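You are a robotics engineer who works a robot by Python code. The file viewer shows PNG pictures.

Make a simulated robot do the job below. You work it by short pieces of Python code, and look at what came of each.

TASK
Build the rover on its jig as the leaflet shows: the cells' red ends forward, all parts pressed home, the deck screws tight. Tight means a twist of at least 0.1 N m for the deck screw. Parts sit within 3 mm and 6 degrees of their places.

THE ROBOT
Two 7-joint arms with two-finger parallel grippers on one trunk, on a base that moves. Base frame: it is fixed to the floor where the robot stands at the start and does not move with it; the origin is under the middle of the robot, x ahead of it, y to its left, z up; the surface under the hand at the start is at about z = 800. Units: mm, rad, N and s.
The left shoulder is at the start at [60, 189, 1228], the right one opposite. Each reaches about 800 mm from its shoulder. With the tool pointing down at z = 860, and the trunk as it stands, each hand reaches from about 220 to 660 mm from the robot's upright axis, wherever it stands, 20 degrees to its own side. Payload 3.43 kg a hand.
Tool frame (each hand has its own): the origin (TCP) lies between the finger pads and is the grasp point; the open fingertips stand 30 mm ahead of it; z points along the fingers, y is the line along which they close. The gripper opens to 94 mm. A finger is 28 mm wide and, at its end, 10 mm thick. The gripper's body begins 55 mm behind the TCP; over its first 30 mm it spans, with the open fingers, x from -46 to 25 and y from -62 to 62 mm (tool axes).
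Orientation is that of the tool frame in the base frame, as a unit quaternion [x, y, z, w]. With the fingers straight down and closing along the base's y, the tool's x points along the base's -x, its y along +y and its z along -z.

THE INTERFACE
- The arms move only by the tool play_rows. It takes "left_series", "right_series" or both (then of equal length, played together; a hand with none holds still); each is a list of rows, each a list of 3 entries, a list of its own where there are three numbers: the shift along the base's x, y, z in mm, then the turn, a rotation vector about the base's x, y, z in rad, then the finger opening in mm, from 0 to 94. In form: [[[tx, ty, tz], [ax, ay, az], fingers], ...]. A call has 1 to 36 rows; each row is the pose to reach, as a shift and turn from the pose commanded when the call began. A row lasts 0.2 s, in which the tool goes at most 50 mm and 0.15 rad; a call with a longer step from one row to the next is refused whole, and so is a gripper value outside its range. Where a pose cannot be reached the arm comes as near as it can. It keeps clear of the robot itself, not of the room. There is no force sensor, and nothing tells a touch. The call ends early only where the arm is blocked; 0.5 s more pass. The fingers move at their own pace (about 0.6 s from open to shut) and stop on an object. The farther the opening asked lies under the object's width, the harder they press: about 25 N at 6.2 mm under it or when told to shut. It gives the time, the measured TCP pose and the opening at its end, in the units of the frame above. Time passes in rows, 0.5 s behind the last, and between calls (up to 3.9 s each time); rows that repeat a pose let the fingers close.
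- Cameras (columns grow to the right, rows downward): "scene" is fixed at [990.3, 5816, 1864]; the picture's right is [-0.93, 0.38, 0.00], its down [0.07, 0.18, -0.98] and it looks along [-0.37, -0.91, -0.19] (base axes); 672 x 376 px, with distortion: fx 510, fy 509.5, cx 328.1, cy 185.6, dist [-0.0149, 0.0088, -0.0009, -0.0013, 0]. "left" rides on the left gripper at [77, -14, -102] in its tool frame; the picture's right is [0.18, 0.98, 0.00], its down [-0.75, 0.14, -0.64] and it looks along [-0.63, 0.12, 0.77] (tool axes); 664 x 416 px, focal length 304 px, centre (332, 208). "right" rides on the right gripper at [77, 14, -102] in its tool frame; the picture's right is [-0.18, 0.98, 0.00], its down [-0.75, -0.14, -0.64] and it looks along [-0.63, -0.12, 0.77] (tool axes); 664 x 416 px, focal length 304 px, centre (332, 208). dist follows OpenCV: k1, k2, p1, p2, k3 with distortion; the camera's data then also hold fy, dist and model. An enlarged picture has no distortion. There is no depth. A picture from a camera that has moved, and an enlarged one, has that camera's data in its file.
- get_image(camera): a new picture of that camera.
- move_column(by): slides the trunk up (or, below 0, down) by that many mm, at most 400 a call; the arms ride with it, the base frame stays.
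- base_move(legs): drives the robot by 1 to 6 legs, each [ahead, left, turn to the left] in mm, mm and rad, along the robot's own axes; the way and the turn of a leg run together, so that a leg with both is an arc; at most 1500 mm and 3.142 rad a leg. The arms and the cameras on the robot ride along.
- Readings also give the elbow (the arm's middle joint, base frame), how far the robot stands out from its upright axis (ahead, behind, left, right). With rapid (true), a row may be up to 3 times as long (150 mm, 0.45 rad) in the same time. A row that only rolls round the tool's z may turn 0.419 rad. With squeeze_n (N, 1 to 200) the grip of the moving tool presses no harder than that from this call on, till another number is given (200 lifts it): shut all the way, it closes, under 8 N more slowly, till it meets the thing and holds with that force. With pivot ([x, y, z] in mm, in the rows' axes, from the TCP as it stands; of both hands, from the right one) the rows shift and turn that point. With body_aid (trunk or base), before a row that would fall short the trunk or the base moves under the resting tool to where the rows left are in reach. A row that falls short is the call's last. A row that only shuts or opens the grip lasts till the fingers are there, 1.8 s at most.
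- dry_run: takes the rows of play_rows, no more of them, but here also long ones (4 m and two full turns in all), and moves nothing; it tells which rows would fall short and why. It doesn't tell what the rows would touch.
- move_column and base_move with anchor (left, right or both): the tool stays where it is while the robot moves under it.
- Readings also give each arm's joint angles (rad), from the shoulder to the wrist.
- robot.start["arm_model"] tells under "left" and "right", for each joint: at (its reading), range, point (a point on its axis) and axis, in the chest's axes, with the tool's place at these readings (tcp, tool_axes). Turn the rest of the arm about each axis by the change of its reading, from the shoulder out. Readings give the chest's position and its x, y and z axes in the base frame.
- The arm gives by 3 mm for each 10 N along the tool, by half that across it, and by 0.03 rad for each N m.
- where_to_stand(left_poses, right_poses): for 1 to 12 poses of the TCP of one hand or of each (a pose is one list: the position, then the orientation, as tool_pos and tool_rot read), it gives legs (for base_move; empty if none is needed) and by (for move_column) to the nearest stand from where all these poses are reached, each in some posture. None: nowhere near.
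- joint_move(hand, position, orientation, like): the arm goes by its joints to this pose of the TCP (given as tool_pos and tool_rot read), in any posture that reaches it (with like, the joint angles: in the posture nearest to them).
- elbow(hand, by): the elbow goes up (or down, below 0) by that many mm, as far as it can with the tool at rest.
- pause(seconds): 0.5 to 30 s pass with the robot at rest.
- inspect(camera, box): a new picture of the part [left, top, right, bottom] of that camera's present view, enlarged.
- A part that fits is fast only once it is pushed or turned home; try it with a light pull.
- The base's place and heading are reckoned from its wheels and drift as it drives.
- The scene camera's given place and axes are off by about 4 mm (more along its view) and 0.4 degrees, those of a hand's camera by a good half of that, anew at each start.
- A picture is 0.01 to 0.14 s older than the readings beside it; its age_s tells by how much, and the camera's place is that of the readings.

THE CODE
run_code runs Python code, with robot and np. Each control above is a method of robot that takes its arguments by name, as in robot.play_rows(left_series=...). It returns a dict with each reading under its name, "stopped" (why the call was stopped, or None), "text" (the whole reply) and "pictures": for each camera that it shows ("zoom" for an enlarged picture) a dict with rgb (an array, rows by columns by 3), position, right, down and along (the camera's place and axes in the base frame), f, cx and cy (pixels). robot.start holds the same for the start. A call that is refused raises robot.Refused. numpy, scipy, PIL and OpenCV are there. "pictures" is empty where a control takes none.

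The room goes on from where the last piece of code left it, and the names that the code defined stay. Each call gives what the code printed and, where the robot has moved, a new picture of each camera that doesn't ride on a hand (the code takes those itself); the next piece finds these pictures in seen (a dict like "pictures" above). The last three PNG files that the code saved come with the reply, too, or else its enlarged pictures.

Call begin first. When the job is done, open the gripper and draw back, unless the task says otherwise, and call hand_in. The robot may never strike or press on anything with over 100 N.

Request:
begin()

```text
The code runs in /workdir/runs/start0.
clock: 0.0
left_tool_pos: [477.2, 222.9, 1047.6]
left_tool_rot: [0.0, 1.0, 0.001, -0.001]
left_finger_gap: 94.0
left_joint angles: [0.084, 0.572, 0.23, 1.684, 0.0, 0.654, -0.084]
left_elbow: [281.2, 211.2, 1444.7]
right_tool_pos: [238.2, -499.2, 1010.3]
right_tool_rot: [0.0, 1.0, 0.0, -0.001]
right_finger_gap: 94.2
right_joint angles: [1.051, 0.412, 0.482, 1.801, 0.0, 0.447, -1.051]
right_elbow: [166.3, -369.0, 1446.7]
trunk travel left (down, up): [-800.0, 190.0]
robot x, y, heading: [1.1, 3.2, 0.005]
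stands out: [523.0, 230.0, 285.0, 562.0]
chest position: [1.5, -0.9, 1226.4]
chest axes: [[1.0, 0.0, -0.0013], [0.0, 1.0, 0.0009], [0.0013, -0.0009, 1.0]]
at 0 s; pictures: scene
```

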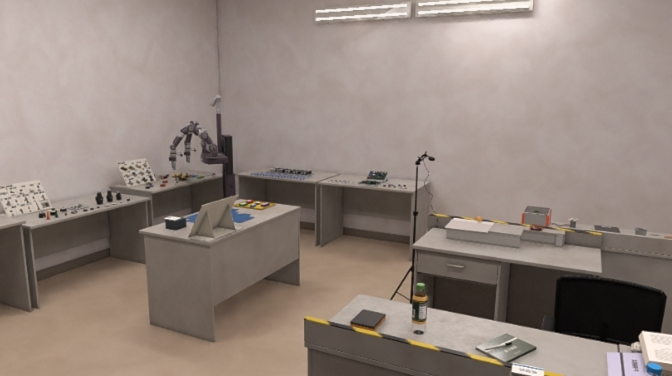

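```python
import json
from PIL import Image
print({k:v for k,v in robot.start.items() if k not in('pictures',)})
def save(p,name):
    Image.fromarray(p['rgb']).save(name)
L=robot.get_image(camera='left'); R=robot.get_image(camera='right')
print(L['text'])
save(L['pictures']['left'],'l.png'); save(R['pictures']['right'],'r.png')
z=robot.inspect(camera='scene',box=[100,90,290,230]); save(z['pictures']['zoom'],'z.png')
print({k:v for k,v in L['pictures']['left'].items() if k!='rgb'})
```

```text
{'stopped': None, 'text': 'clock: 0.0\nleft_tool_pos: [477.2, 222.9, 1047.6]\nleft_tool_rot: [0.0, 1.0, 0.001, -0.001]\nleft_finger_gap: 94.0\nleft_joint angles: [0.084, 0.572, 0.23, 1.684, 0.0, 0.654, -0.084]\nleft_elbow: [281.2, 211.2, 1444.7]\nright_tool_pos: [238.2, -499.2, 1010.3]\nright_tool_rot: [0.0, 1.0, 0.0, -0.001]\nright_finger_gap: 94.2\nright_joint angles: [1.051, 0.412, 0.482, 1.801, 0.0, 0.447, -1.051]\nright_elbow: [166.3, -369.0, 1446.7]\ntrunk travel left (down, up): [-800.0, 190.0]\nrobot x, y, heading: [1.1, 3.2, 0.005]\nstands out: [523.0, 230.0, 285.0, 562.0]\nchest position: [1.5, -0.9, 1226.4]\nchest axes: [[1.0, 0.0, -0.0013], [0.0, 1.0, 0.0009], [0.0013, -0.0009, 1.0]]', 'clock': 0.0, 'left_tool_pos': [477.2, 222.9, 1047.6], 'left_tool_rot': [0.0, 1.0, 0.001, -0.001], 'left_finger_gap': 94.0, 'left_joint angles': [0.084, 0.572, 0.23, 1.684, 0.0, 0.654, -0.084], 'left_elbow': [281.2, 211.2, 1444.7], 'right_tool_pos': [238.2, -499.2, 1010.3], 'right_tool_rot': [0.0, 1.0, 0.0, -0.001], 'right_finger_gap': 94.2, 'right_joint angles': [1.051, 0.412, 0.482, 1.801, 0.0, 0.447, -1.051], 'right_elbow': [166.3, -369.0, 1446.7], 'trunk travel left (down, up)': [-800.0, 190.0], 'robot x, y, heading': [1.1, 3.2, 0.005], 'stands out': [523.0, 230.0, 285.0, 562.0], 'chest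 position': [1.5, -0.9, 1226.4], 'chest axes': [[1.0, 0.0, -0.0013], [0.0, 1.0, 0.0009], [0.0013, -0.0009, 1.0]], 'arm_model': {'left': {'at': [0.08308, 0.57212, 0.23073, 1.68424, 0.0, 0.65415, -0.08308], 'range': [[-2.25147, 2.25147], [-0.31416, 2.70526], [-0.45379, 1.65806], [0.03491, 2.56563], [-2.86234, 2.86234], [-2.00713, 0.95993], [-3.00197, 3.00197]], 'point': [[58.5, 189.8, -99.7], [58.4, 189.9, 0.3], [143.8, 197.1, 133.9], [281.5, 208.7, 219.4], [361.5, 215.3, 172.0], [473.3, 224.5, 26.2], [473.4, 224.4, -43.8]], 'axis': [[-0.0013, 0.0009, 1.0], [-0.083, 0.9965, -0.001], [-0.083, 0.9965, -0.001], [-0.083, 0.9965, -0.001], [-0.6078, -0.0499, 0.7925], [-0.083, 0.9965, -0.0009], [-0.0017, 0.0008, 1.0]], 'slides': [False, False, False, False, False, False, False], 'tcp': [473.7, 224.3, -178.8], 'tool_axes': [[-1.0, 0.0, -0.0017], [0.0, 1.0, -0.0008], [0.0017, -0.0008, -1.0]]}, 'right': {'at': [1.05086, 0.4119, 0.48223, 1.80101, 0.00052, 0.44628, -1.05156], 'range': [[-2.25147, 2.25147], [-0.31416, 2.70526], [-0.45379, 1.65806], [0.03491, 2.56563], [-2.86234, 2.86234], [-2.00713, 0.95993], [-3.00197, 3.00197]], 'point': [[58.5, -187.9, -99.4], [58.4, -187.8, 0.6], [89.7, -242.8, 146.2], [161.9, -369.0, 218.8], [196.1, -428.7, 155.8], [235.8, -497.7, -10.0], [235.9, -497.8, -80.0]], 'axis': [[0.0013, -0.0009, -1.0], [0.8679, 0.4968, 0.0007], [0.8679, 0.4968, 0.0007], [0.8679, 0.4968, 0.0007], [0.2157, -0.3755, -0.9014], [0.8681, 0.4964, 0.0009], [0.0016, -0.0009, -1.0]], 'slides': [False, False, False, False, False, False, False], 'tcp': [236.1, -497.9, -215.0], 'tool_axes': [[-1.0, -0.0002, -0.0016], [-0.0001, 1.0, -0.0009], [0.0016, -0.0009, -1.0]]}}}
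taken
{'position': array([ 400.7,  208.7, 1149.4]), 'right': array([-1.830e-01,  9.831e-01, -4.000e-04]), 'down': array([0.7544, 0.1407, 0.6412]), 'along': array([ 0.6304,  0.1171, -0.7674]), 'f': 303.6, 'cx': 332.0, 'cy': 208.0, 'age_s': 0.038}
at 0 s; pictures: l.png, r.png, z.png
```

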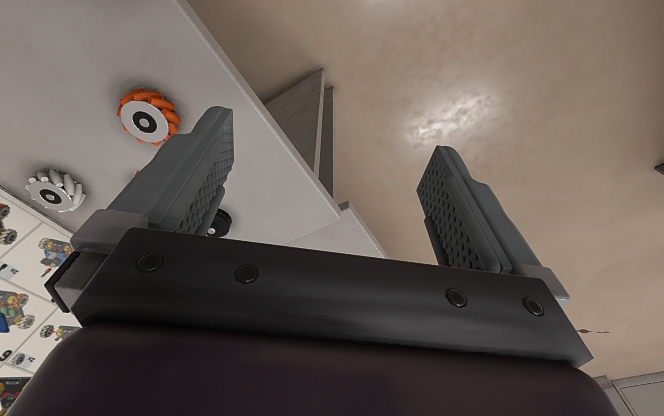

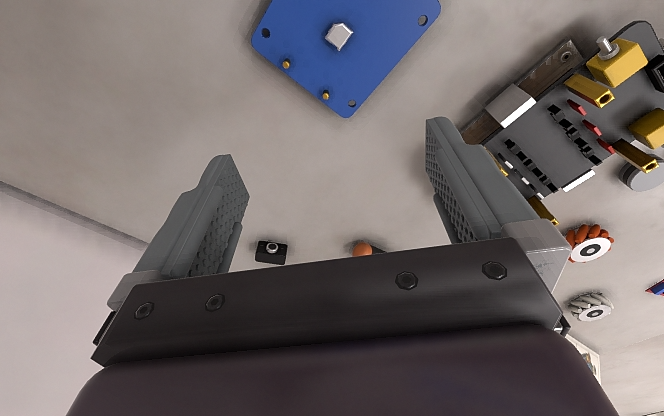

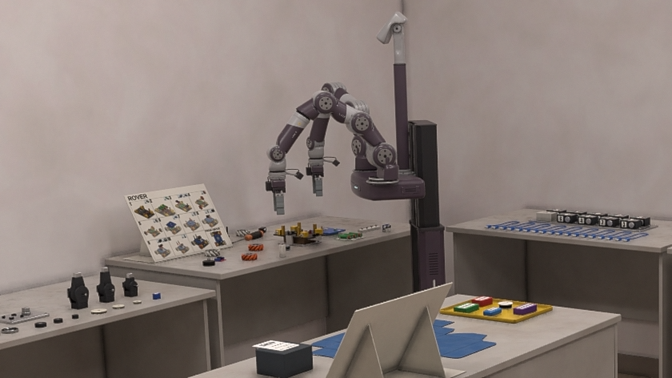

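```python
import cv2
from scipy.spatial.transform import Rotation as Rot
from PIL import ImageDraw
np.set_printoptions(precision=3,suppress=True,linewidth=150)
def ray(p,u,v):
    d=np.array(p['along'])+np.array(p['right'])*(u-p['cx'])/p['f']+np.array(p['down'])*(v-p['cy'])/p['f']
    return np.array(p['position'],float),d/np.linalg.norm(d)
def onz(p,u,v,z=800):
    o,d=ray(p,u,v); return o+d*(z-o[2])/d[2]
def proj(p,X):
    X=np.asarray(X,float)-np.array(p['position']); w=X@np.array(p['along'])
    return np.stack([p['cx']+p['f']*(X@np.array(p['right']))/w,p['cy']+p['f']*(X@np.array(p['down']))/w],-1)
def tri(obs):
    A=np.zeros((3,3));b=np.zeros(3);rs=[]
    for p,u,v in obs:
        o,d=ray(p,u,v);M=np.eye(3)-np.outer(d,d);A+=M;b+=M@o;rs.append((o,M))
    X=np.linalg.solve(A,b)
    return X,[round(float(np.linalg.norm(M@(X-o))),2) for o,M in rs]
def ortho(p,x0,x1,y0,y1,z=800,s=1.0,grid=100):
    # up = +x, left = +y
    xs=x1-(np.arange(int((x1-x0)*s))+.5)/s; ys=y1-(np.arange(int((y1-y0)*s))+.5)/s
    X,Y=np.meshgrid(xs,ys,indexing='ij'); P=np.stack([X,Y,np.full_like(X,z)],-1)
    uv=proj(p,P).astype(np.float32); w=(P-np.array(p['position']))@np.array(p['along']); uv[w<1]=-10
    im=cv2.remap(p['rgb'],uv[...,0]-.5,uv[...,1]-.5,cv2.INTER_CUBIC)
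    if grid:
        im=gridon(im,x0,x1,y0,y1,s,grid)
    return im
def gridon(im,x0,x1,y0,y1,s,grid):
    I=Image.fromarray(im);d=ImageDraw.Draw(I,'RGBA')
    for x in range(int(np.ceil(x0/grid)*grid),int(x1)+1,grid):
        d.line([(0,(x1-x)*s),(I.width,(x1-x)*s)],fill=(0,255,255,70));d.text((2,(x1-x)*s),str(x),fill=(255,255,0,255))
    for y in range(int(np.ceil(y0/grid)*grid),int(y1)+1,grid):
        d.line([((y1-y)*s,0),((y1-y)*s,I.height)],fill=(0,255,255,70));d.text(((y1-y)*s+2,2),str(y),fill=(255,255,0,255))
    return np.array(I)
pl=L['pictures']['left'];pr=R['pictures']['right']
a=ortho(pl,0,1200,-900,600,s=.6);b=ortho(pr,0,1200,-900,600,s=.6)
Image.fromarray(a).save('a.png');Image.fromarray(b).save('b.png')
for u,v in [(185,0),(262,103),(338,205),(385,258)]: print(onz(pl,u,v))
for u,v in [(0,182),(145,243)]: print(onz(pr,u,v))
z=robot.inspect(camera='scene',box=[110,150,222,213]); save(z['pictures']['zoom'],'z.png')
```

```text
[459.245  76.845 800.   ]
[546.133 152.803 800.   ]
[680.371 269.725 800.   ]
[782.21  373.348 800.   ]
[ 299.803 -933.47   800.   ]
[ 433.718 -818.7    800.   ]
at 0 s; pictures: a.png, b.png, z.png
```

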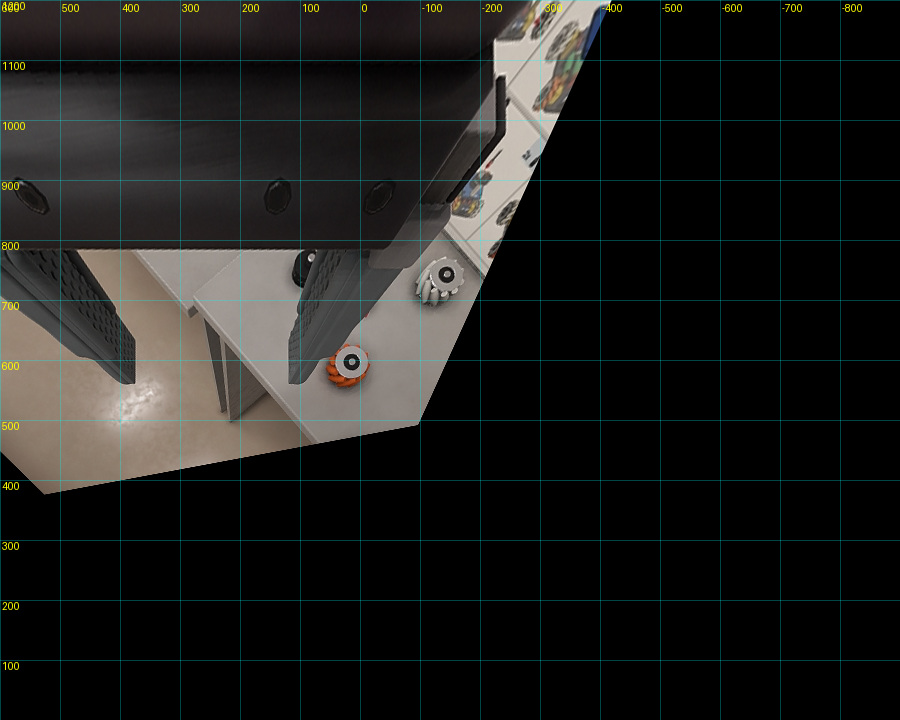

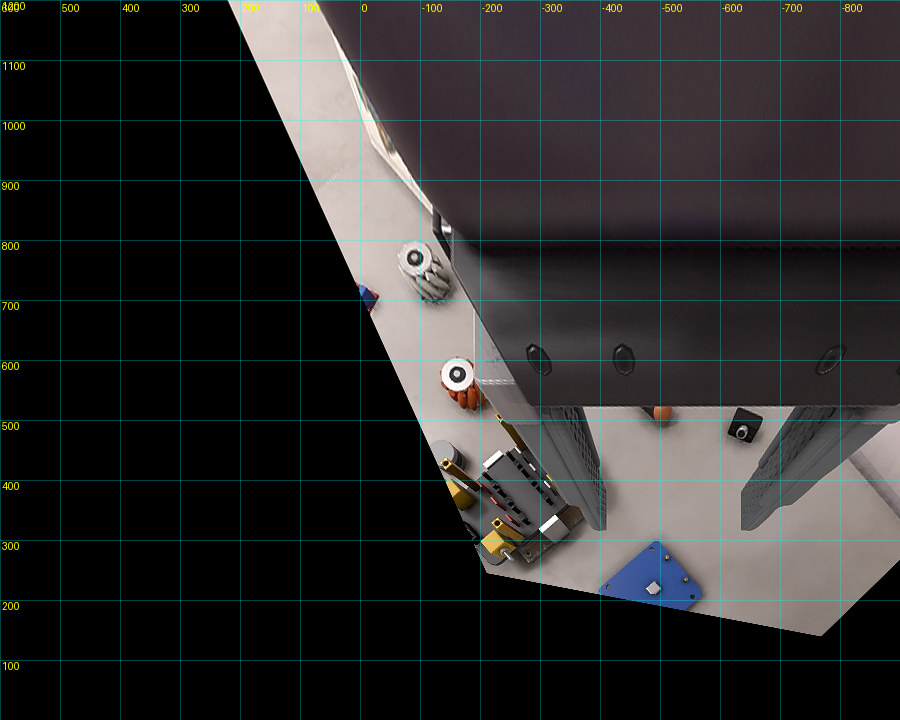

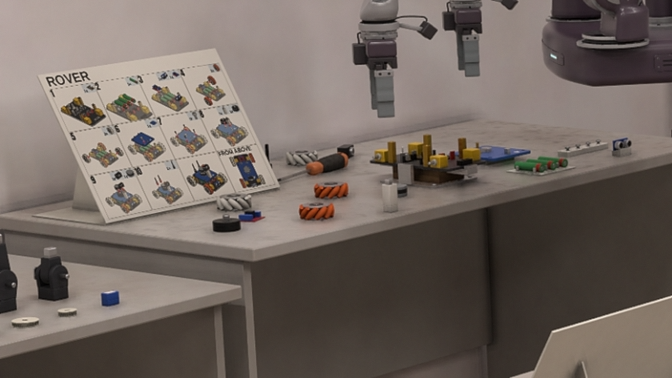

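```python
R0=Rot.from_quat([0,1,0,0])
def ori(yaw=0,pitch=0,roll=0):
    return Rot.from_euler('z',yaw,degrees=True)*Rot.from_euler('y',-pitch,degrees=True)*Rot.from_euler('x',roll,degrees=True)*R0
ST={'r':robot.start}
CMD={h:[np.array(robot.start[h+'_tool_pos'],float),Rot.from_quat(robot.start[h+'_tool_rot']),94.0] for h in('left','right')}
def meas(h):
    r=ST['r'];return np.array(r[h+'_tool_pos'],float),Rot.from_quat(r[h+'_tool_rot'])
def sync(h=None):
    for k in ([h] if h else ['left','right']):
        CMD[k][0],CMD[k][1]=meas(k)
def rep(h):
    p,q=meas(h);r=ST['r']
    print(h,'pos',p.round(1),'err',(p-CMD[h][0]).round(1),'rerr',(q*CMD[h][1].inv()).as_rotvec().round(3),'gap',r[h+'_finger_gap'],'J',r[h+'_joint angles'],'t',r['clock'])
def play(h,poses,quiet=False,**kw):
    # poses: list of (pos,Rot,gap), absolute
    for i in range(0,len(poses),36):
        ch=poses[i:i+36];p0,q0,_=CMD[h]
        rows=[[[float(x) for x in (p-p0)],[float(x) for x in (q*q0.inv()).as_rotvec()],float(g)] for p,q,g in ch]
        r=robot.play_rows(**{h+'_series':rows},**kw);ST['r']=r
        CMD[h]=[np.array(ch[-1][0],float),ch[-1][1],ch[-1][2]]
        if r['stopped']:
            print('STOPPED',r['stopped']);print(r['text']);rep(h);sync(h);return False
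    if not quiet: rep(h)
    return True
def interp(p0,q0,p1,q1,g,step=35,astep=0.12):
    rv=(q1*q0.inv()).as_rotvec();n=max(1,int(np.ceil(max(np.linalg.norm(p1-p0)/step,np.linalg.norm(rv)/astep))))
    return [(p0+(p1-p0)*k/n,Rot.from_rotvec(rv*k/n)*q0,g) for k in range(1,n+1)]
def mv(h,p=None,q=None,g=None,step=35,astep=0.12,hold=0,quiet=False,**kw):
    p0,q0,g0=CMD[h];p=p0 if p is None else np.array(p,float);q=q0 if q is None else q;g=g0 if g is None else g
    ps=interp(p0,q0,p,q,g,step,astep);ps+= [ps[-1]]*hold
    return play(h,ps,quiet=quiet,**kw)
def dry(h,wps):
    p0,q0,g=CMD[h]
    rows=[[[float(x) for x in (np.array(p)-p0)],[float(x) for x in (q*q0.inv()).as_rotvec()],float(g)] for p,q in wps]
    r=robot.dry_run(**{h+'_series':rows});print(r['text']);return r
def shot(h,name=None,flip=True,scale=1):
    p=robot.get_image(camera=h)['pictures'][h]
    if name:
        im=p['rgb'][::-1,::-1] if flip else p['rgb']
        I=Image.fromarray(np.ascontiguousarray(im))
        if scale!=1: I=I.resize((int(I.width*scale),int(I.height*scale)),Image.BICUBIC)
        I.save(name)
    return p
def zoom(h,box,name=None,flip=True):
    p=robot.inspect(camera=h,box=[int(b) for b in box])['pictures']['zoom']
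    if name: Image.fromarray(np.ascontiguousarray(p['rgb'][::-1,::-1] if flip else p['rgb'])).save(name)
    return p
sc=robot.start['pictures']['scene']
zz=z['pictures']['zoom'];print({k:v for k,v in zz.items() if k!='rgb'})
print(onz(zz,107,224),onz(zz,280,187))
dry('left',[([600,50,1080],ori(-45,45))])
```

```text
{'position': array([ 990.3, 5816. , 1864. ]), 'right': array([-0.925,  0.379,  0.   ]), 'down': array([ 0.073,  0.178, -0.981]), 'along': array([-0.372, -0.908, -0.193]), 'f': 3051.3, 'cx': 1306.1, 'cy': 212.9, 'age_s': 0.026}
[944.497  89.411 800.   ] [ 633.703 -168.481  800.   ]
every row is in reach
at 0 s; pictures: scene
```

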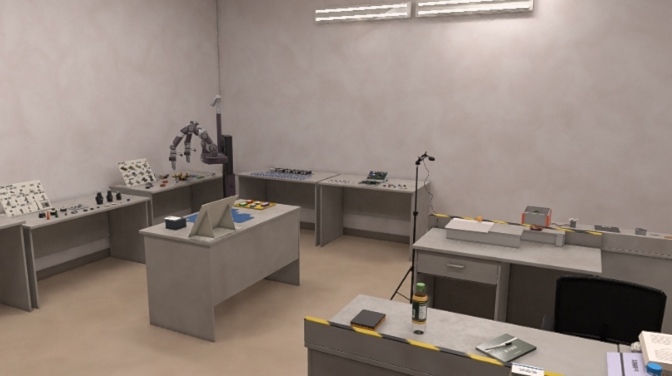

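```python
mv('left',[600,90,1050],ori(-47,35))
p=shot('left','a.png',scale=1.5)
```

```text
left pos [ 598.2   90.  1050.3] err [-1.8  0.   0.3] rerr [ 0.    -0.002  0.003] gap 94.0 J [-0.026, 0.618, 0.483, 1.312, 1.04, 0.494, -1.676] t 3.0
at 3 s; pictures: scene, a.png
```

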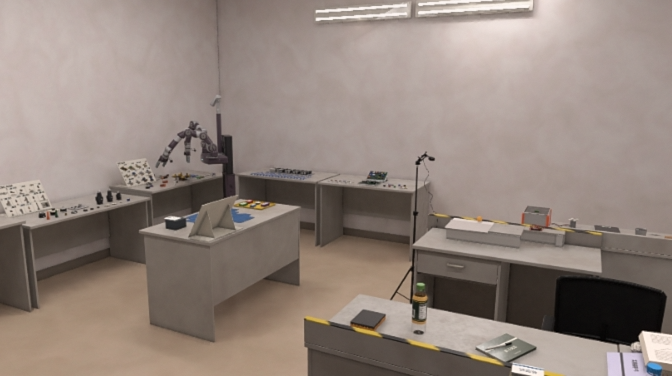

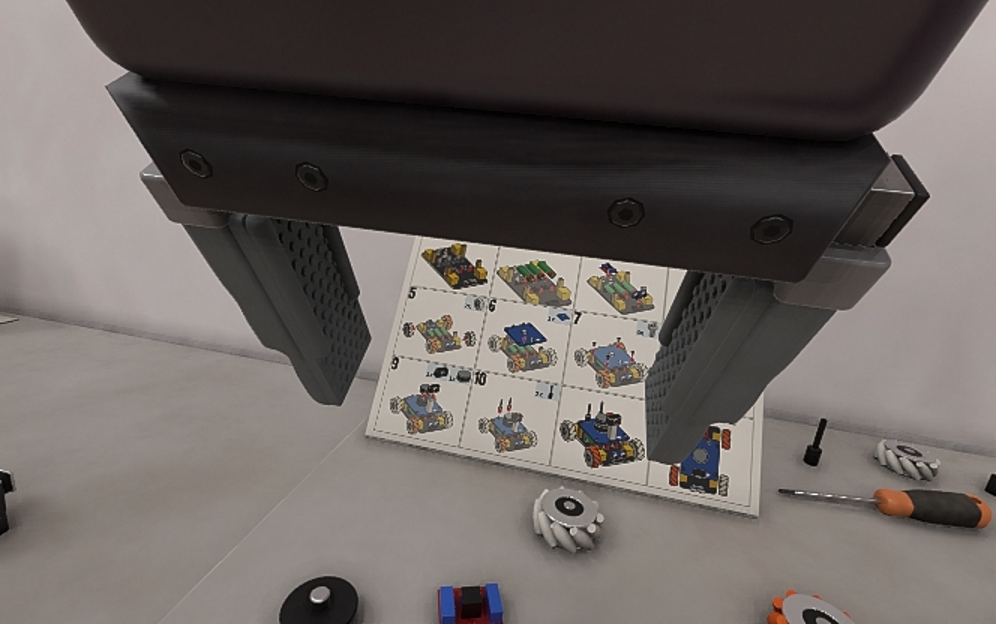

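```python
def F(p,u,v,s=1.5,W=664,H=416): return (p,W-u/s,H-v/s)
print(onz(*F(p,366,437)),onz(*F(p,758,515)))
mv('left',[680,30,1060],ori(-50,55))
p=shot('left','a.png',scale=1.5)
```

```text
[942.7   -20.231 800.   ] [ 628.223 -300.263  800.   ]
left pos [ 676.4   31.4 1059. ] err [-3.6  1.4 -1. ] rerr [0.002 0.008 0.003] gap 94.0 J [-0.054, 0.846, 0.527, 0.909, 1.449, 0.646, -1.967] t 4.0
at 4 s; pictures: scene, a.png
```

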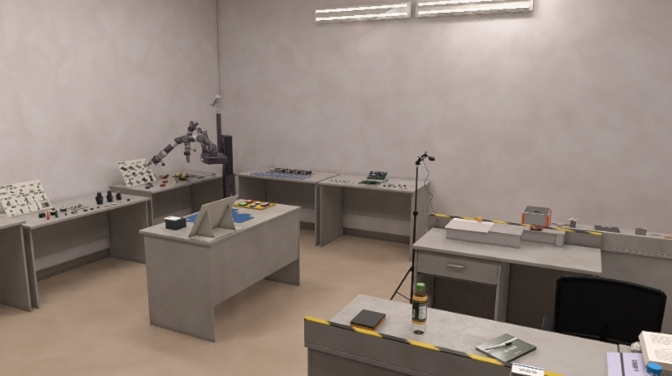

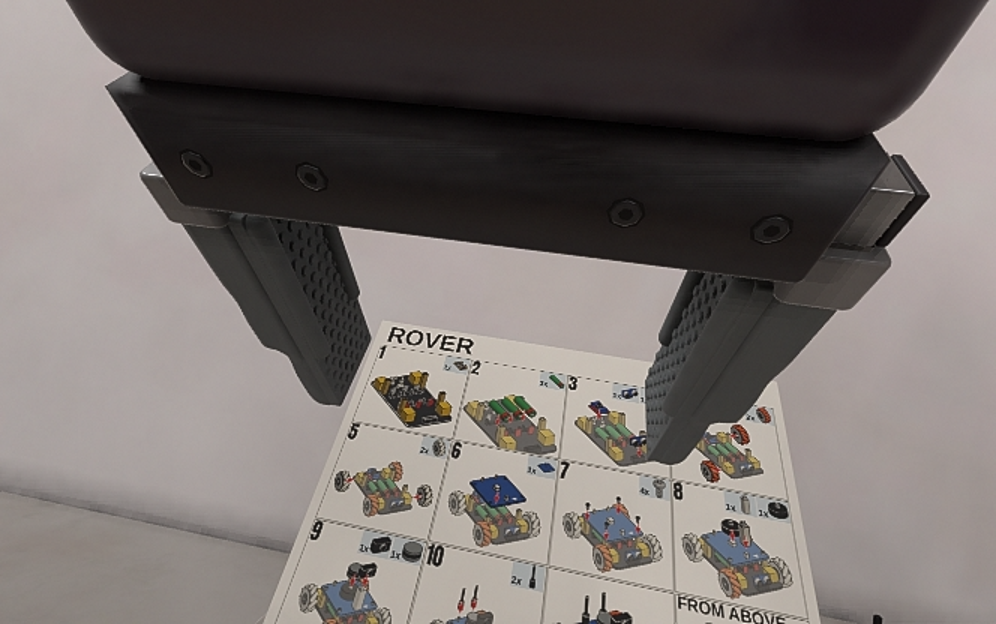

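```python
def zf(h,x0,y0,x1,y1,name,s=1.5):
    return zoom(h,[664-x1/s,416-y1/s,664-x0/s,416-y0/s],name)
a=zf('left',345,340,505,450,'a.png');b=zf('left',440,355,600,465,'b.png');c=zf('left',540,365,700,475,'c.png')
print(a['rgb'].shape)
```

```text
(416, 664, 3)
at 4 s; pictures: a.png, b.png, c.png
```

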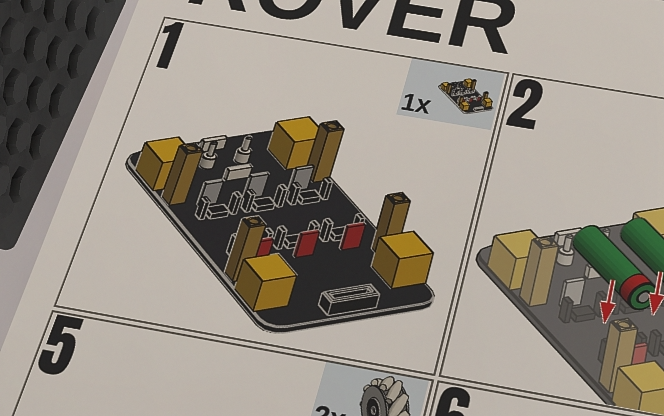

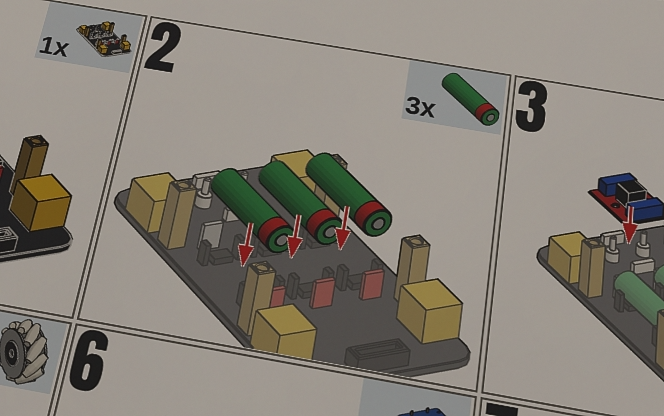

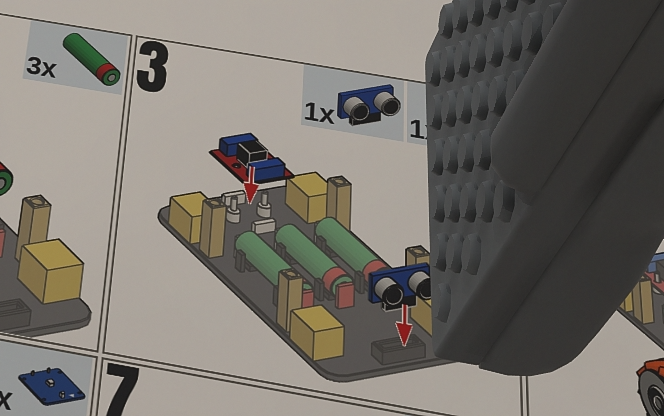

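```python
a=zf('left',315,422,475,532,'a.png');b=zf('left',425,440,595,555,'b.png');c=zf('left',540,460,710,580,'c.png')
```

```text
at 4 s; pictures: a.png, b.png, c.png
```

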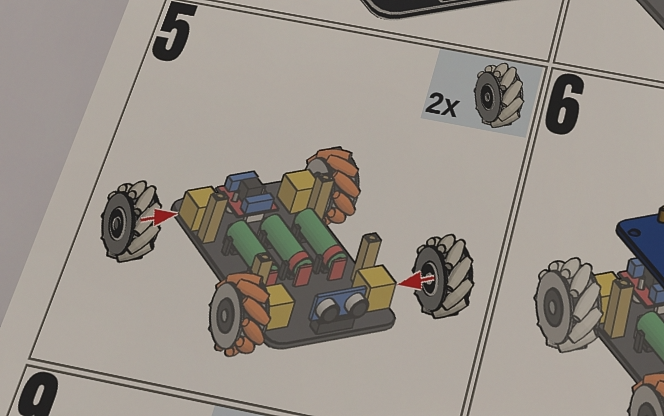

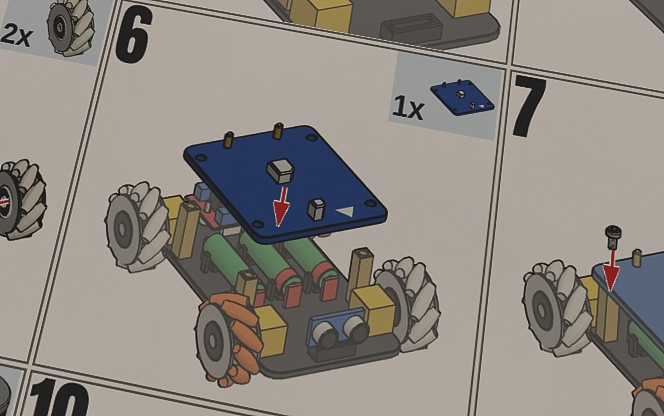

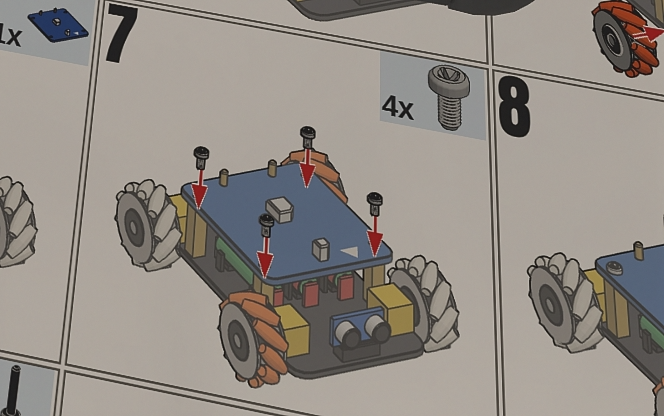

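```python
a=zf('left',650,478,840,605,'a.png')
mv('left',[640,-30,1080],ori(-62,57))
p=shot('left','b.png',scale=1.5)
```

```text
left pos [ 637.   -31.2 1081.1] err [-3.  -1.2  1.1] rerr [ 0.001 -0.001 -0.   ] gap 94.0 J [-0.131, 0.764, 0.578, 0.944, 1.442, 0.761, -2.046] t 5.2
at 5 s; pictures: scene, a.png, b.png
```

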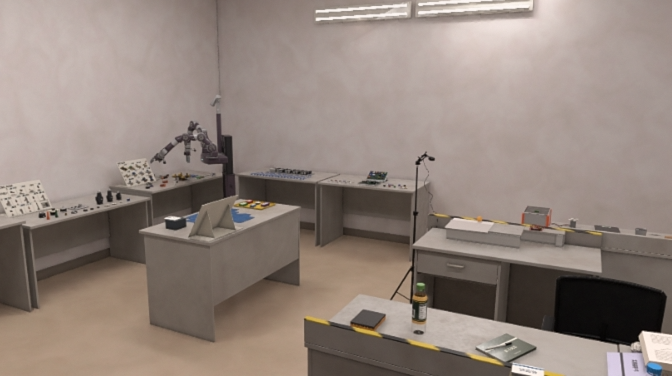

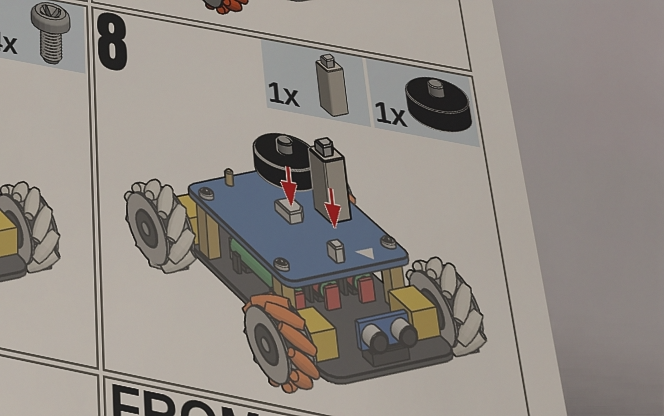

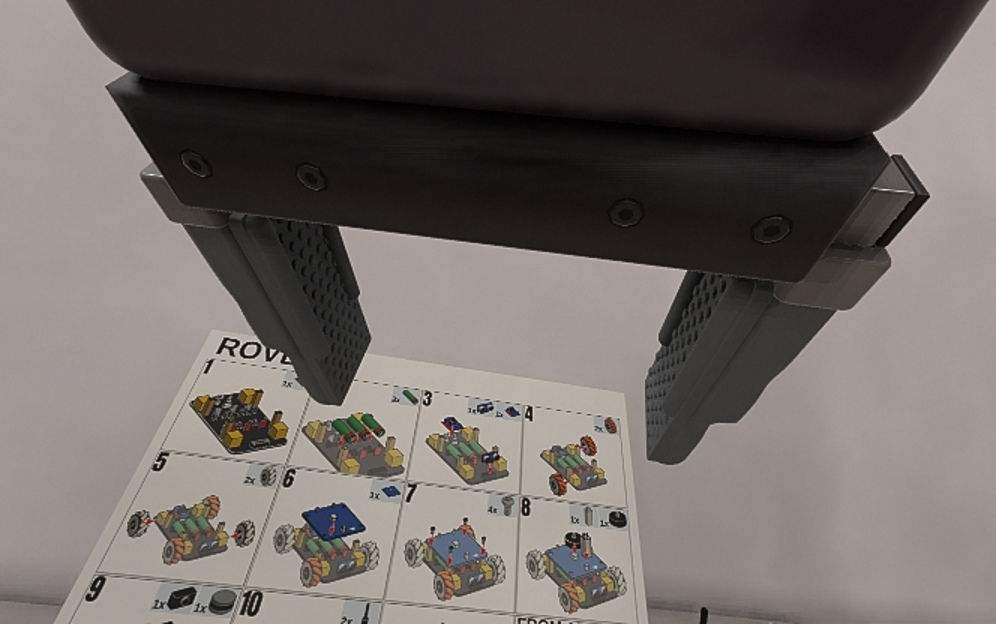

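```python
a=zf('left',390,388,550,492,'a.png');b=zf('left',490,400,650,504,'b.png')
mv('left',[660,-40,1050],ori(-52,38))
p=shot('left','c.png',scale=1.5)
```

```text
left pos [ 659.6  -39.3 1050.6] err [-0.4  0.7  0.6] rerr [-0.001  0.004 -0.   ] gap 94.0 J [-0.237, 0.981, 0.239, 0.955, 0.799, 0.567, -1.271] t 6.5
at 6 s; pictures: scene, a.png, b.png, c.png
```

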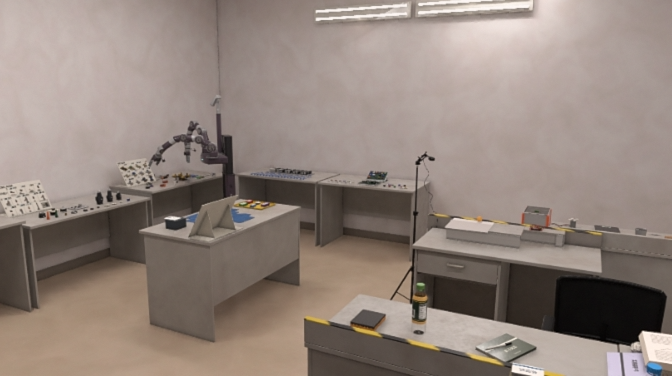

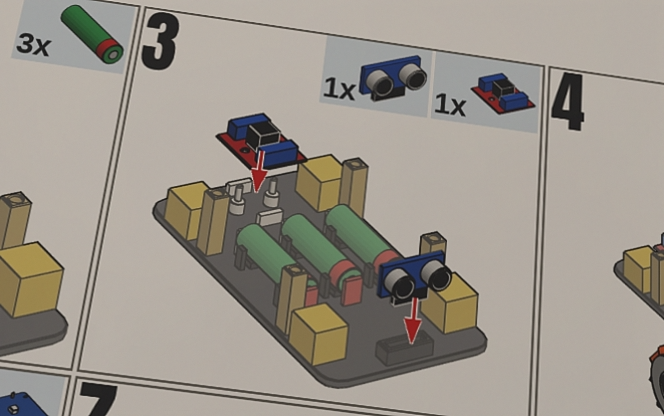

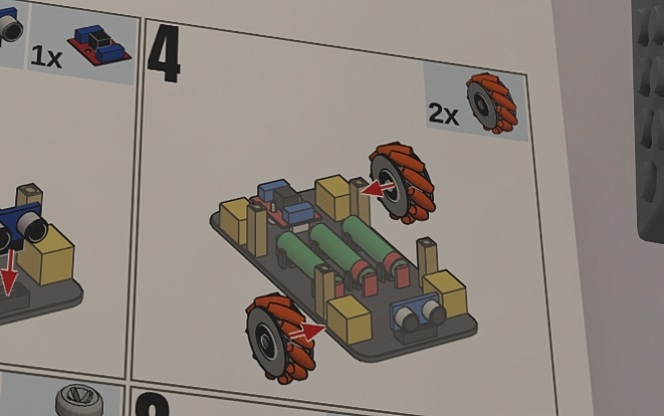

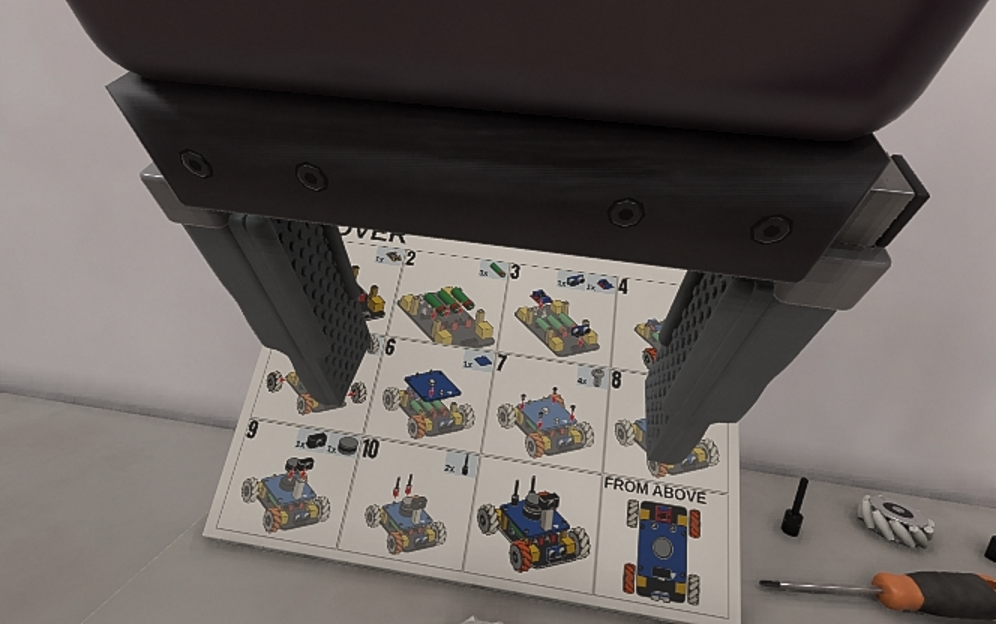

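```python
a=zf('left',210,420,400,545,'a.png');b=zf('left',320,440,510,565,'b.png');c=zf('left',440,462,630,582,'c.png')
```

```text
at 6 s; pictures: a.png, b.png, c.png
```

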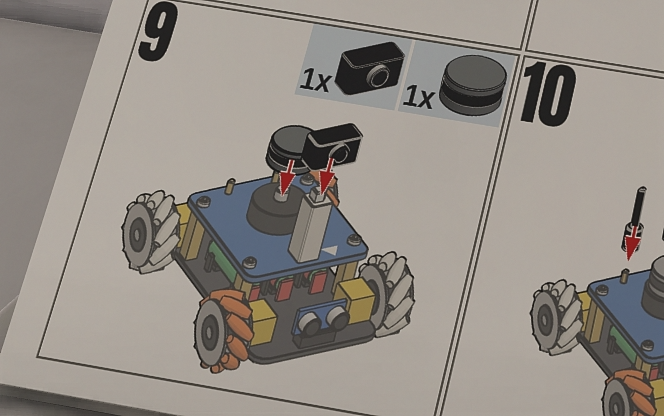

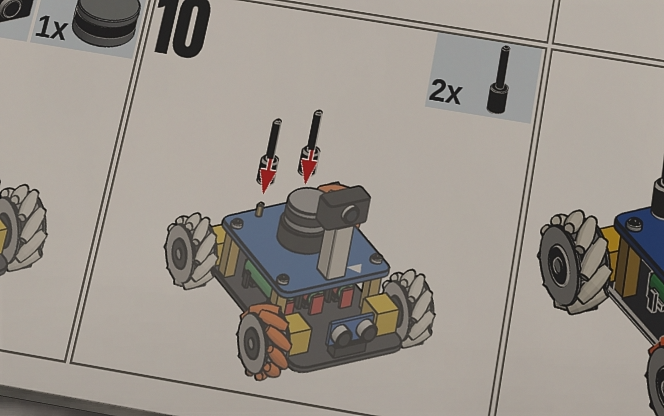

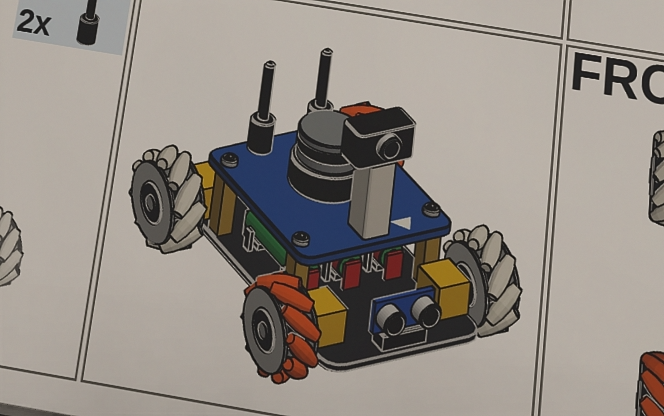

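```python
a=zf('left',560,485,770,615,'a.png');b=zf('left',600,530,740,615,'b.png');c=zf('left',600,490,740,575,'c.png')
```

```text
at 6 s; pictures: a.png, b.png, c.png
```

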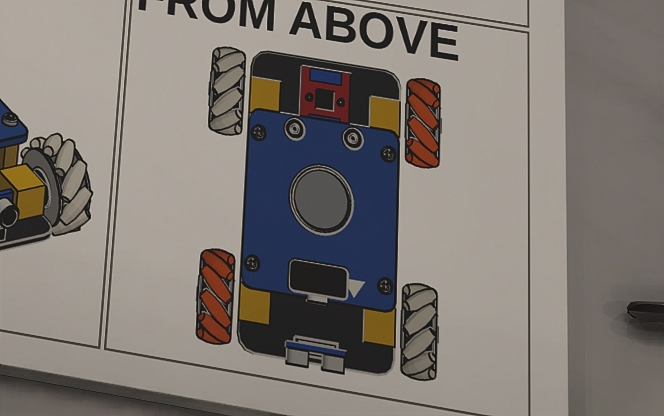

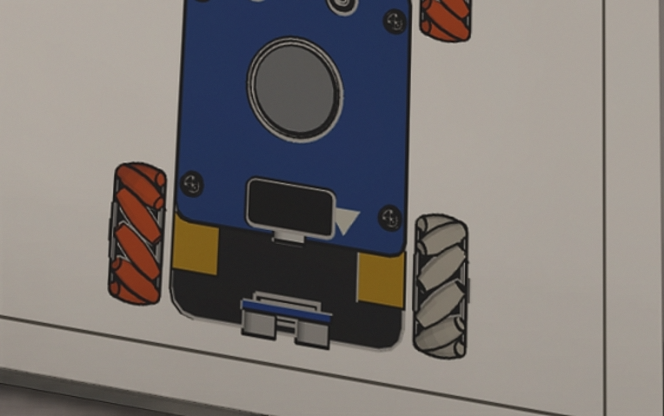

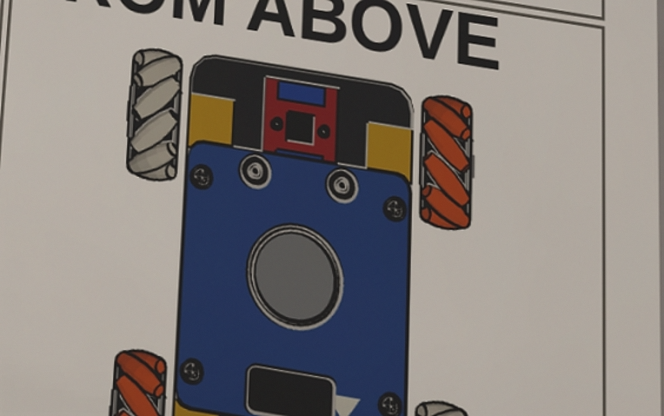

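```python
SV=[]
mv('left',[520,0,1100],ori(-49,0))
p=shot('left','a.png',scale=1.5);SV.append(p)
mv('left',[400,-120,1120],ori(-49,-5))
p=shot('left','b.png',scale=1.5);SV.append(p)
```

```text
left pos [ 521.3   -0.2 1099.1] err [ 1.3 -0.2 -0.9] rerr [-0.009 -0.009 -0.003] gap 94.0 J [-0.384, 0.721, 0.148, 1.286, 0.007, 0.972, -0.478] t 8.9
left pos [ 448.3  -67.8 1110.6] err [48.3 52.2 -9.4] rerr [-0.04  -0.038 -0.001] gap 94.0 J [-0.588, 0.63, 0.162, 1.414, -0.012, 0.965, -0.258] t 10.4
at 10 s; pictures: scene, a.png, b.png
```

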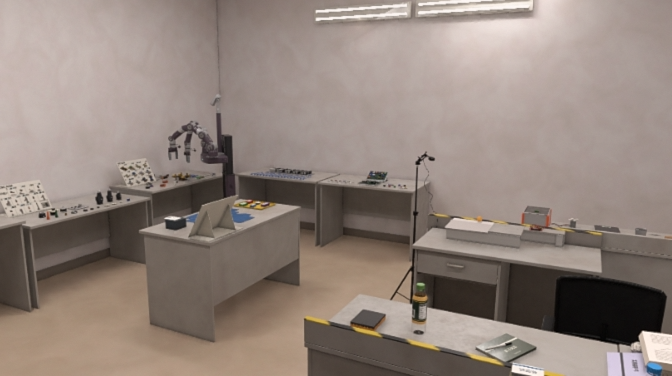

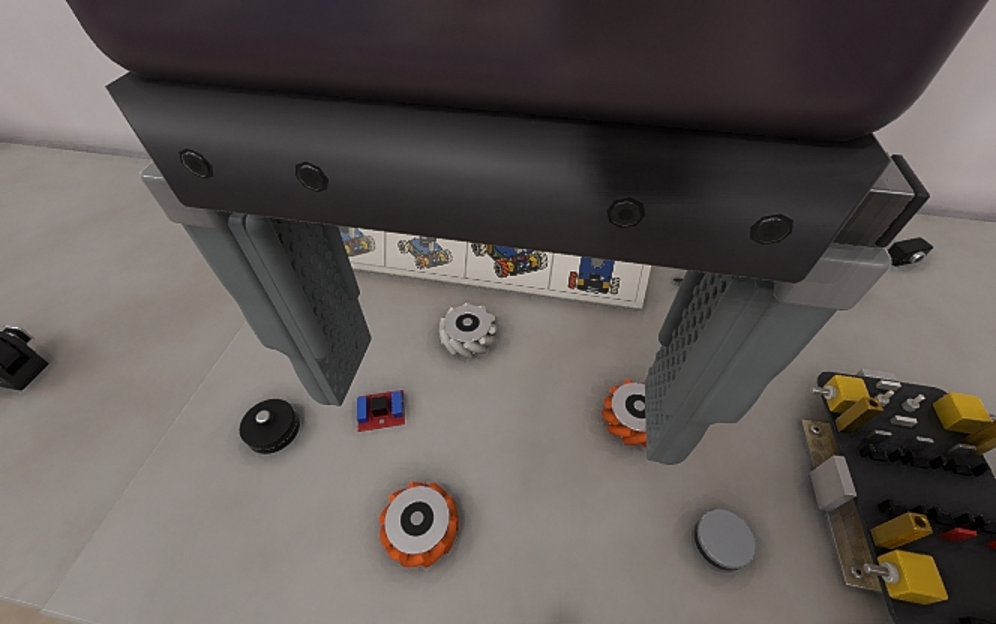

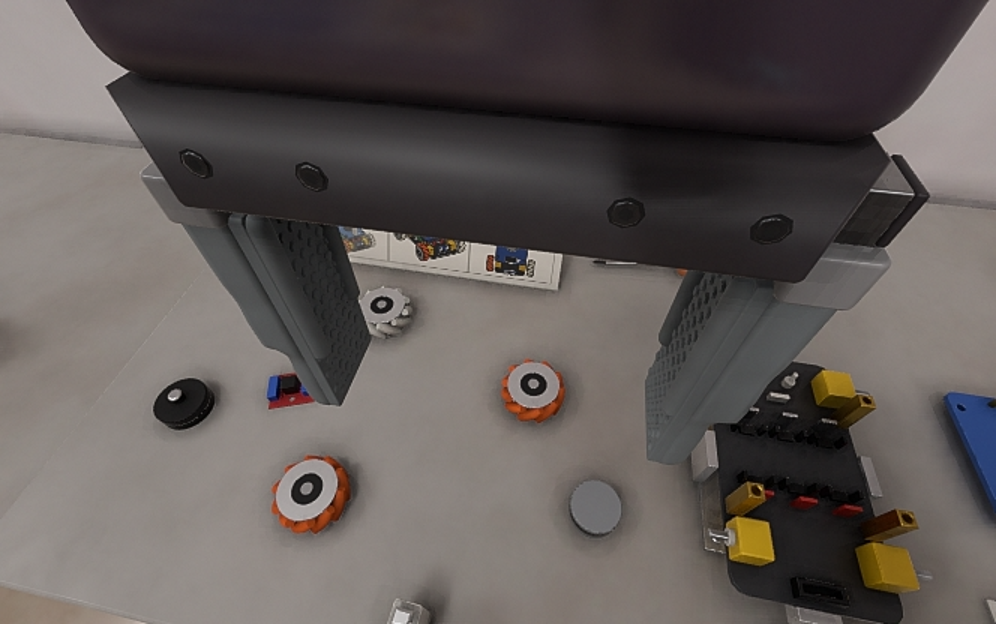

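```python
print(ST['r']['text']);print(ST['r'].keys())
```

```text
clock: 10.4
left_tool_pos: [448.3, -67.8, 1110.6]
left_tool_rot: [0.415, 0.91, 0.008, -0.014]
left_finger_gap: 94.0
left_joint angles: [-0.588, 0.63, 0.162, 1.414, -0.012, 0.965, -0.258]
left_elbow: [252.0, 59.9, 1448.3]
left hand out of reach, approached as far as the arm can: row 4 (row 4: joint 3, 6 at its end (1 is at the shoulder); short by 34.0 mm and 0.035 rad)
right_tool_pos: [238.6, -498.6, 1011.0]
right_tool_rot: [0.0, 1.0, 0.001, -0.001]
right_finger_gap: 94.2
right_joint angles: [1.049, 0.393, 0.541, 1.761, -0.002, 0.445, -1.047]
right_elbow: [166.3, -369.0, 1446.7]
left joints allow a turn about the tool's z of: [2.618, -3.142]
trunk travel left (down, up): [-802.0, 188.0]
robot x, y, heading: [1.1, 3.2, 0.005]
stands out: [506.0, 230.0, 278.0, 562.0]
chest position: [1.8, -3.3, 1232.8]
chest axes: [[1.0, 0.0, -0.0014], [0.0, 1.0, 0.0015], [0.0014, -0.0015, 1.0]]
dict_keys(['stopped', 'text', 'clock', 'left_tool_pos', 'left_tool_rot', 'left_finger_gap', 'left_joint angles', 'left_elbow', 'left hand out of reach, approached as far as the arm can', 'right_tool_pos', 'right_tool_rot', 'right_finger_gap', 'right_joint angles', 'right_elbow', "left joints allow a turn about the tool's z of", 'trunk travel left (down, up)', 'robot x, y, heading', 'stands out', 'chest position', 'chest axes', 'pictures'])
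at 10 s; pictures: none, as the robot has not moved
```

```python
TH=np.radians(-48.5)
RW=Rot.from_euler('z',TH)   # W axes in the base frame
def toW(v): return RW.inv().apply(np.array(v,float))
def toB(v): return RW.apply(np.array(v,float))
def cv(p):
    q=dict(p)
    for k in('position','right','down','along'): q[k]=toW(p[k])
    return q
def meas(h):
    r=ST['r'];return toW(r[h+'_tool_pos']),RW.inv()*Rot.from_quat(r[h+'_tool_rot'])
def short(r): return [k+': '+str(r[k]) for k in r if 'out of reach' in k or 'short' in k or 'block' in k]
def mkrows(h,ch):
    p0,q0,_=CMD[h]
    return [[[float(x) for x in toB(p-p0)],[float(x) for x in toB((q*q0.inv()).as_rotvec())],float(g)] for p,q,g in ch]
def play(h,poses,quiet=False,**kw):
    for i in range(0,len(poses),36):
        ch=poses[i:i+36]
        r=robot.play_rows(**{h+'_series':mkrows(h,ch)},**kw);ST['r']=r
        CMD[h]=[np.array(ch[-1][0],float),ch[-1][1],ch[-1][2]]
        if r['stopped'] or short(r):
            print('STOPPED',r['stopped'],short(r));rep(h);sync(h);return False
    if not quiet: rep(h)
    return True
def dry(h,wps):
    r=robot.dry_run(**{h+'_series':mkrows(h,[(np.array(p,float),q,CMD[h][2]) for p,q in wps])});print(r['text']);return r
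def shot(h,name=None,flip=True,scale=1.5):
    p=cv(robot.get_image(camera=h)['pictures'][h]);p['tool']=meas(h);p['h']=h
    if name:
        im=p['rgb'][::-1,::-1] if flip else p['rgb']
        I=Image.fromarray(np.ascontiguousarray(im))
        if scale!=1: I=I.resize((int(I.width*scale),int(I.height*scale)),Image.BICUBIC)
        I.save(name)
    return p
def zoom(h,box,name=None,flip=True):
    p=cv(robot.inspect(camera=h,box=[int(round(b)) for b in box])['pictures']['zoom'])
    if h!='scene': p['tool']=meas(h)
    p['h']=h
    if name: Image.fromarray(np.ascontiguousarray(p['rgb'][::-1,::-1] if flip else p['rgb'])).save(name)
    return p
def base(legs,**kw):
    r=robot.base_move(legs=legs,**kw);ST['r']=r;sync();print(r['stopped'],short(r),'W pos',toW(list(r['robot x, y, heading'][:2])+[0]),'head',np.degrees(r['robot x, y, heading'][2]-TH),r['stands out']);return r
SV=[cv(p) for p in SV]+[cv(pl),cv(pr)]
sync()
r=base([[0,0,float(TH-0.005)]]);print(r['text'])
rep('left');rep('right')
```

```text
None [] W pos [-0.793 -5.574  0.   ] head 0.08506631144543708 [506.0, 244.0, 277.0, 562.0]
clock: 12.9
left_tool_pos: [245.3, -380.3, 1109.5]
left_tool_rot: [0.751, 0.66, 0.014, -0.009]
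left_finger_gap: 94.0
left_joint angles: [-0.588, 0.63, 0.161, 1.412, -0.012, 0.967, -0.26]
left_elbow: [211.3, -148.7, 1446.9]
right_tool_pos: [-215.4, -509.8, 1011.4]
right_tool_rot: [0.411, 0.912, 0.001, -0.001]
right_finger_gap: 94.2
right_joint angles: [1.049, 0.393, 0.541, 1.761, 0.0, 0.445, -1.049]
right_elbow: [-167.2, -368.4, 1442.8]
trunk travel left (down, up): [-805.0, 185.0]
robot x, y, heading: [-4.7, -3.1, -0.845]
stands out: [506.0, 244.0, 277.0, 562.0]
chest position: [-2.1, -2.6, 1233.3]
chest axes: [[0.6628, -0.7488, -0.0009], [0.7488, 0.6628, 0.0021], [-0.001, -0.002, 1.0]]
left pos [ 447.4  -68.3 1109.5] err [0. 0. 0.] rerr [0. 0. 0.] gap 94.0 J [-0.588, 0.63, 0.161, 1.412, -0.012, 0.967, -0.26] t 12.9
right pos [ 239.1 -499.1 1011.4] err [0. 0. 0.] rerr [0. 0. 0.] gap 94.2 J [1.049, 0.393, 0.541, 1.761, 0.0, 0.445, -1.049] t 12.9
at 13 s; pictures: scene
```

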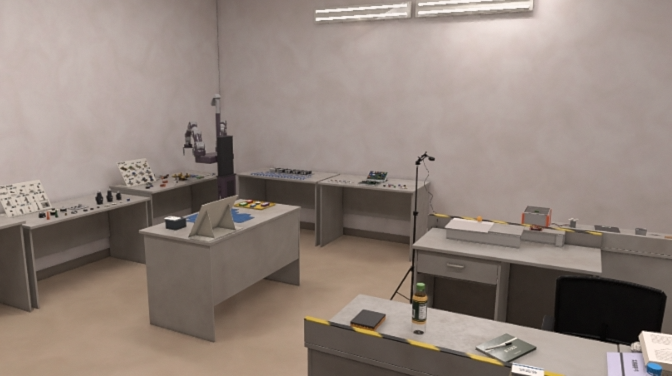

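```python
SV2=[]
mv('left',[400,250,1070],ori(0,0))
p=shot('left','a.png');SV2.append(p)
mv('right',[300,-330,1040],ori(0,0))
p=shot('right','b.png');SV2.append(p)
mv('right',[300,-100,1040],ori(0,0))
p=shot('right','c.png');SV2.append(p)
```

```text
left pos [ 403.1  249.  1069.7] err [ 3.1 -1.  -0.3] rerr [-0.003  0.003  0.002] gap 94.0 J [0.176, 0.298, 0.389, 1.894, 0.01, 0.56, -0.185] t 16.0
right pos [ 299.7 -331.1 1041.2] err [-0.3 -1.1  1.2] rerr [0.002 0.001 0.002] gap 94.2 J [0.539, 0.119, 0.599, 2.061, 0.0, 0.363, -0.539] t 18.3
right pos [ 297.6  -99.2 1040. ] err [-2.4  0.8  0. ] rerr [ 0.001 -0.002 -0.001] gap 94.2 J [-0.361, 0.059, 0.628, 2.147, -0.003, 0.304, 0.367] t 20.7
at 21 s; pictures: scene, a.png, b.png, c.png
```

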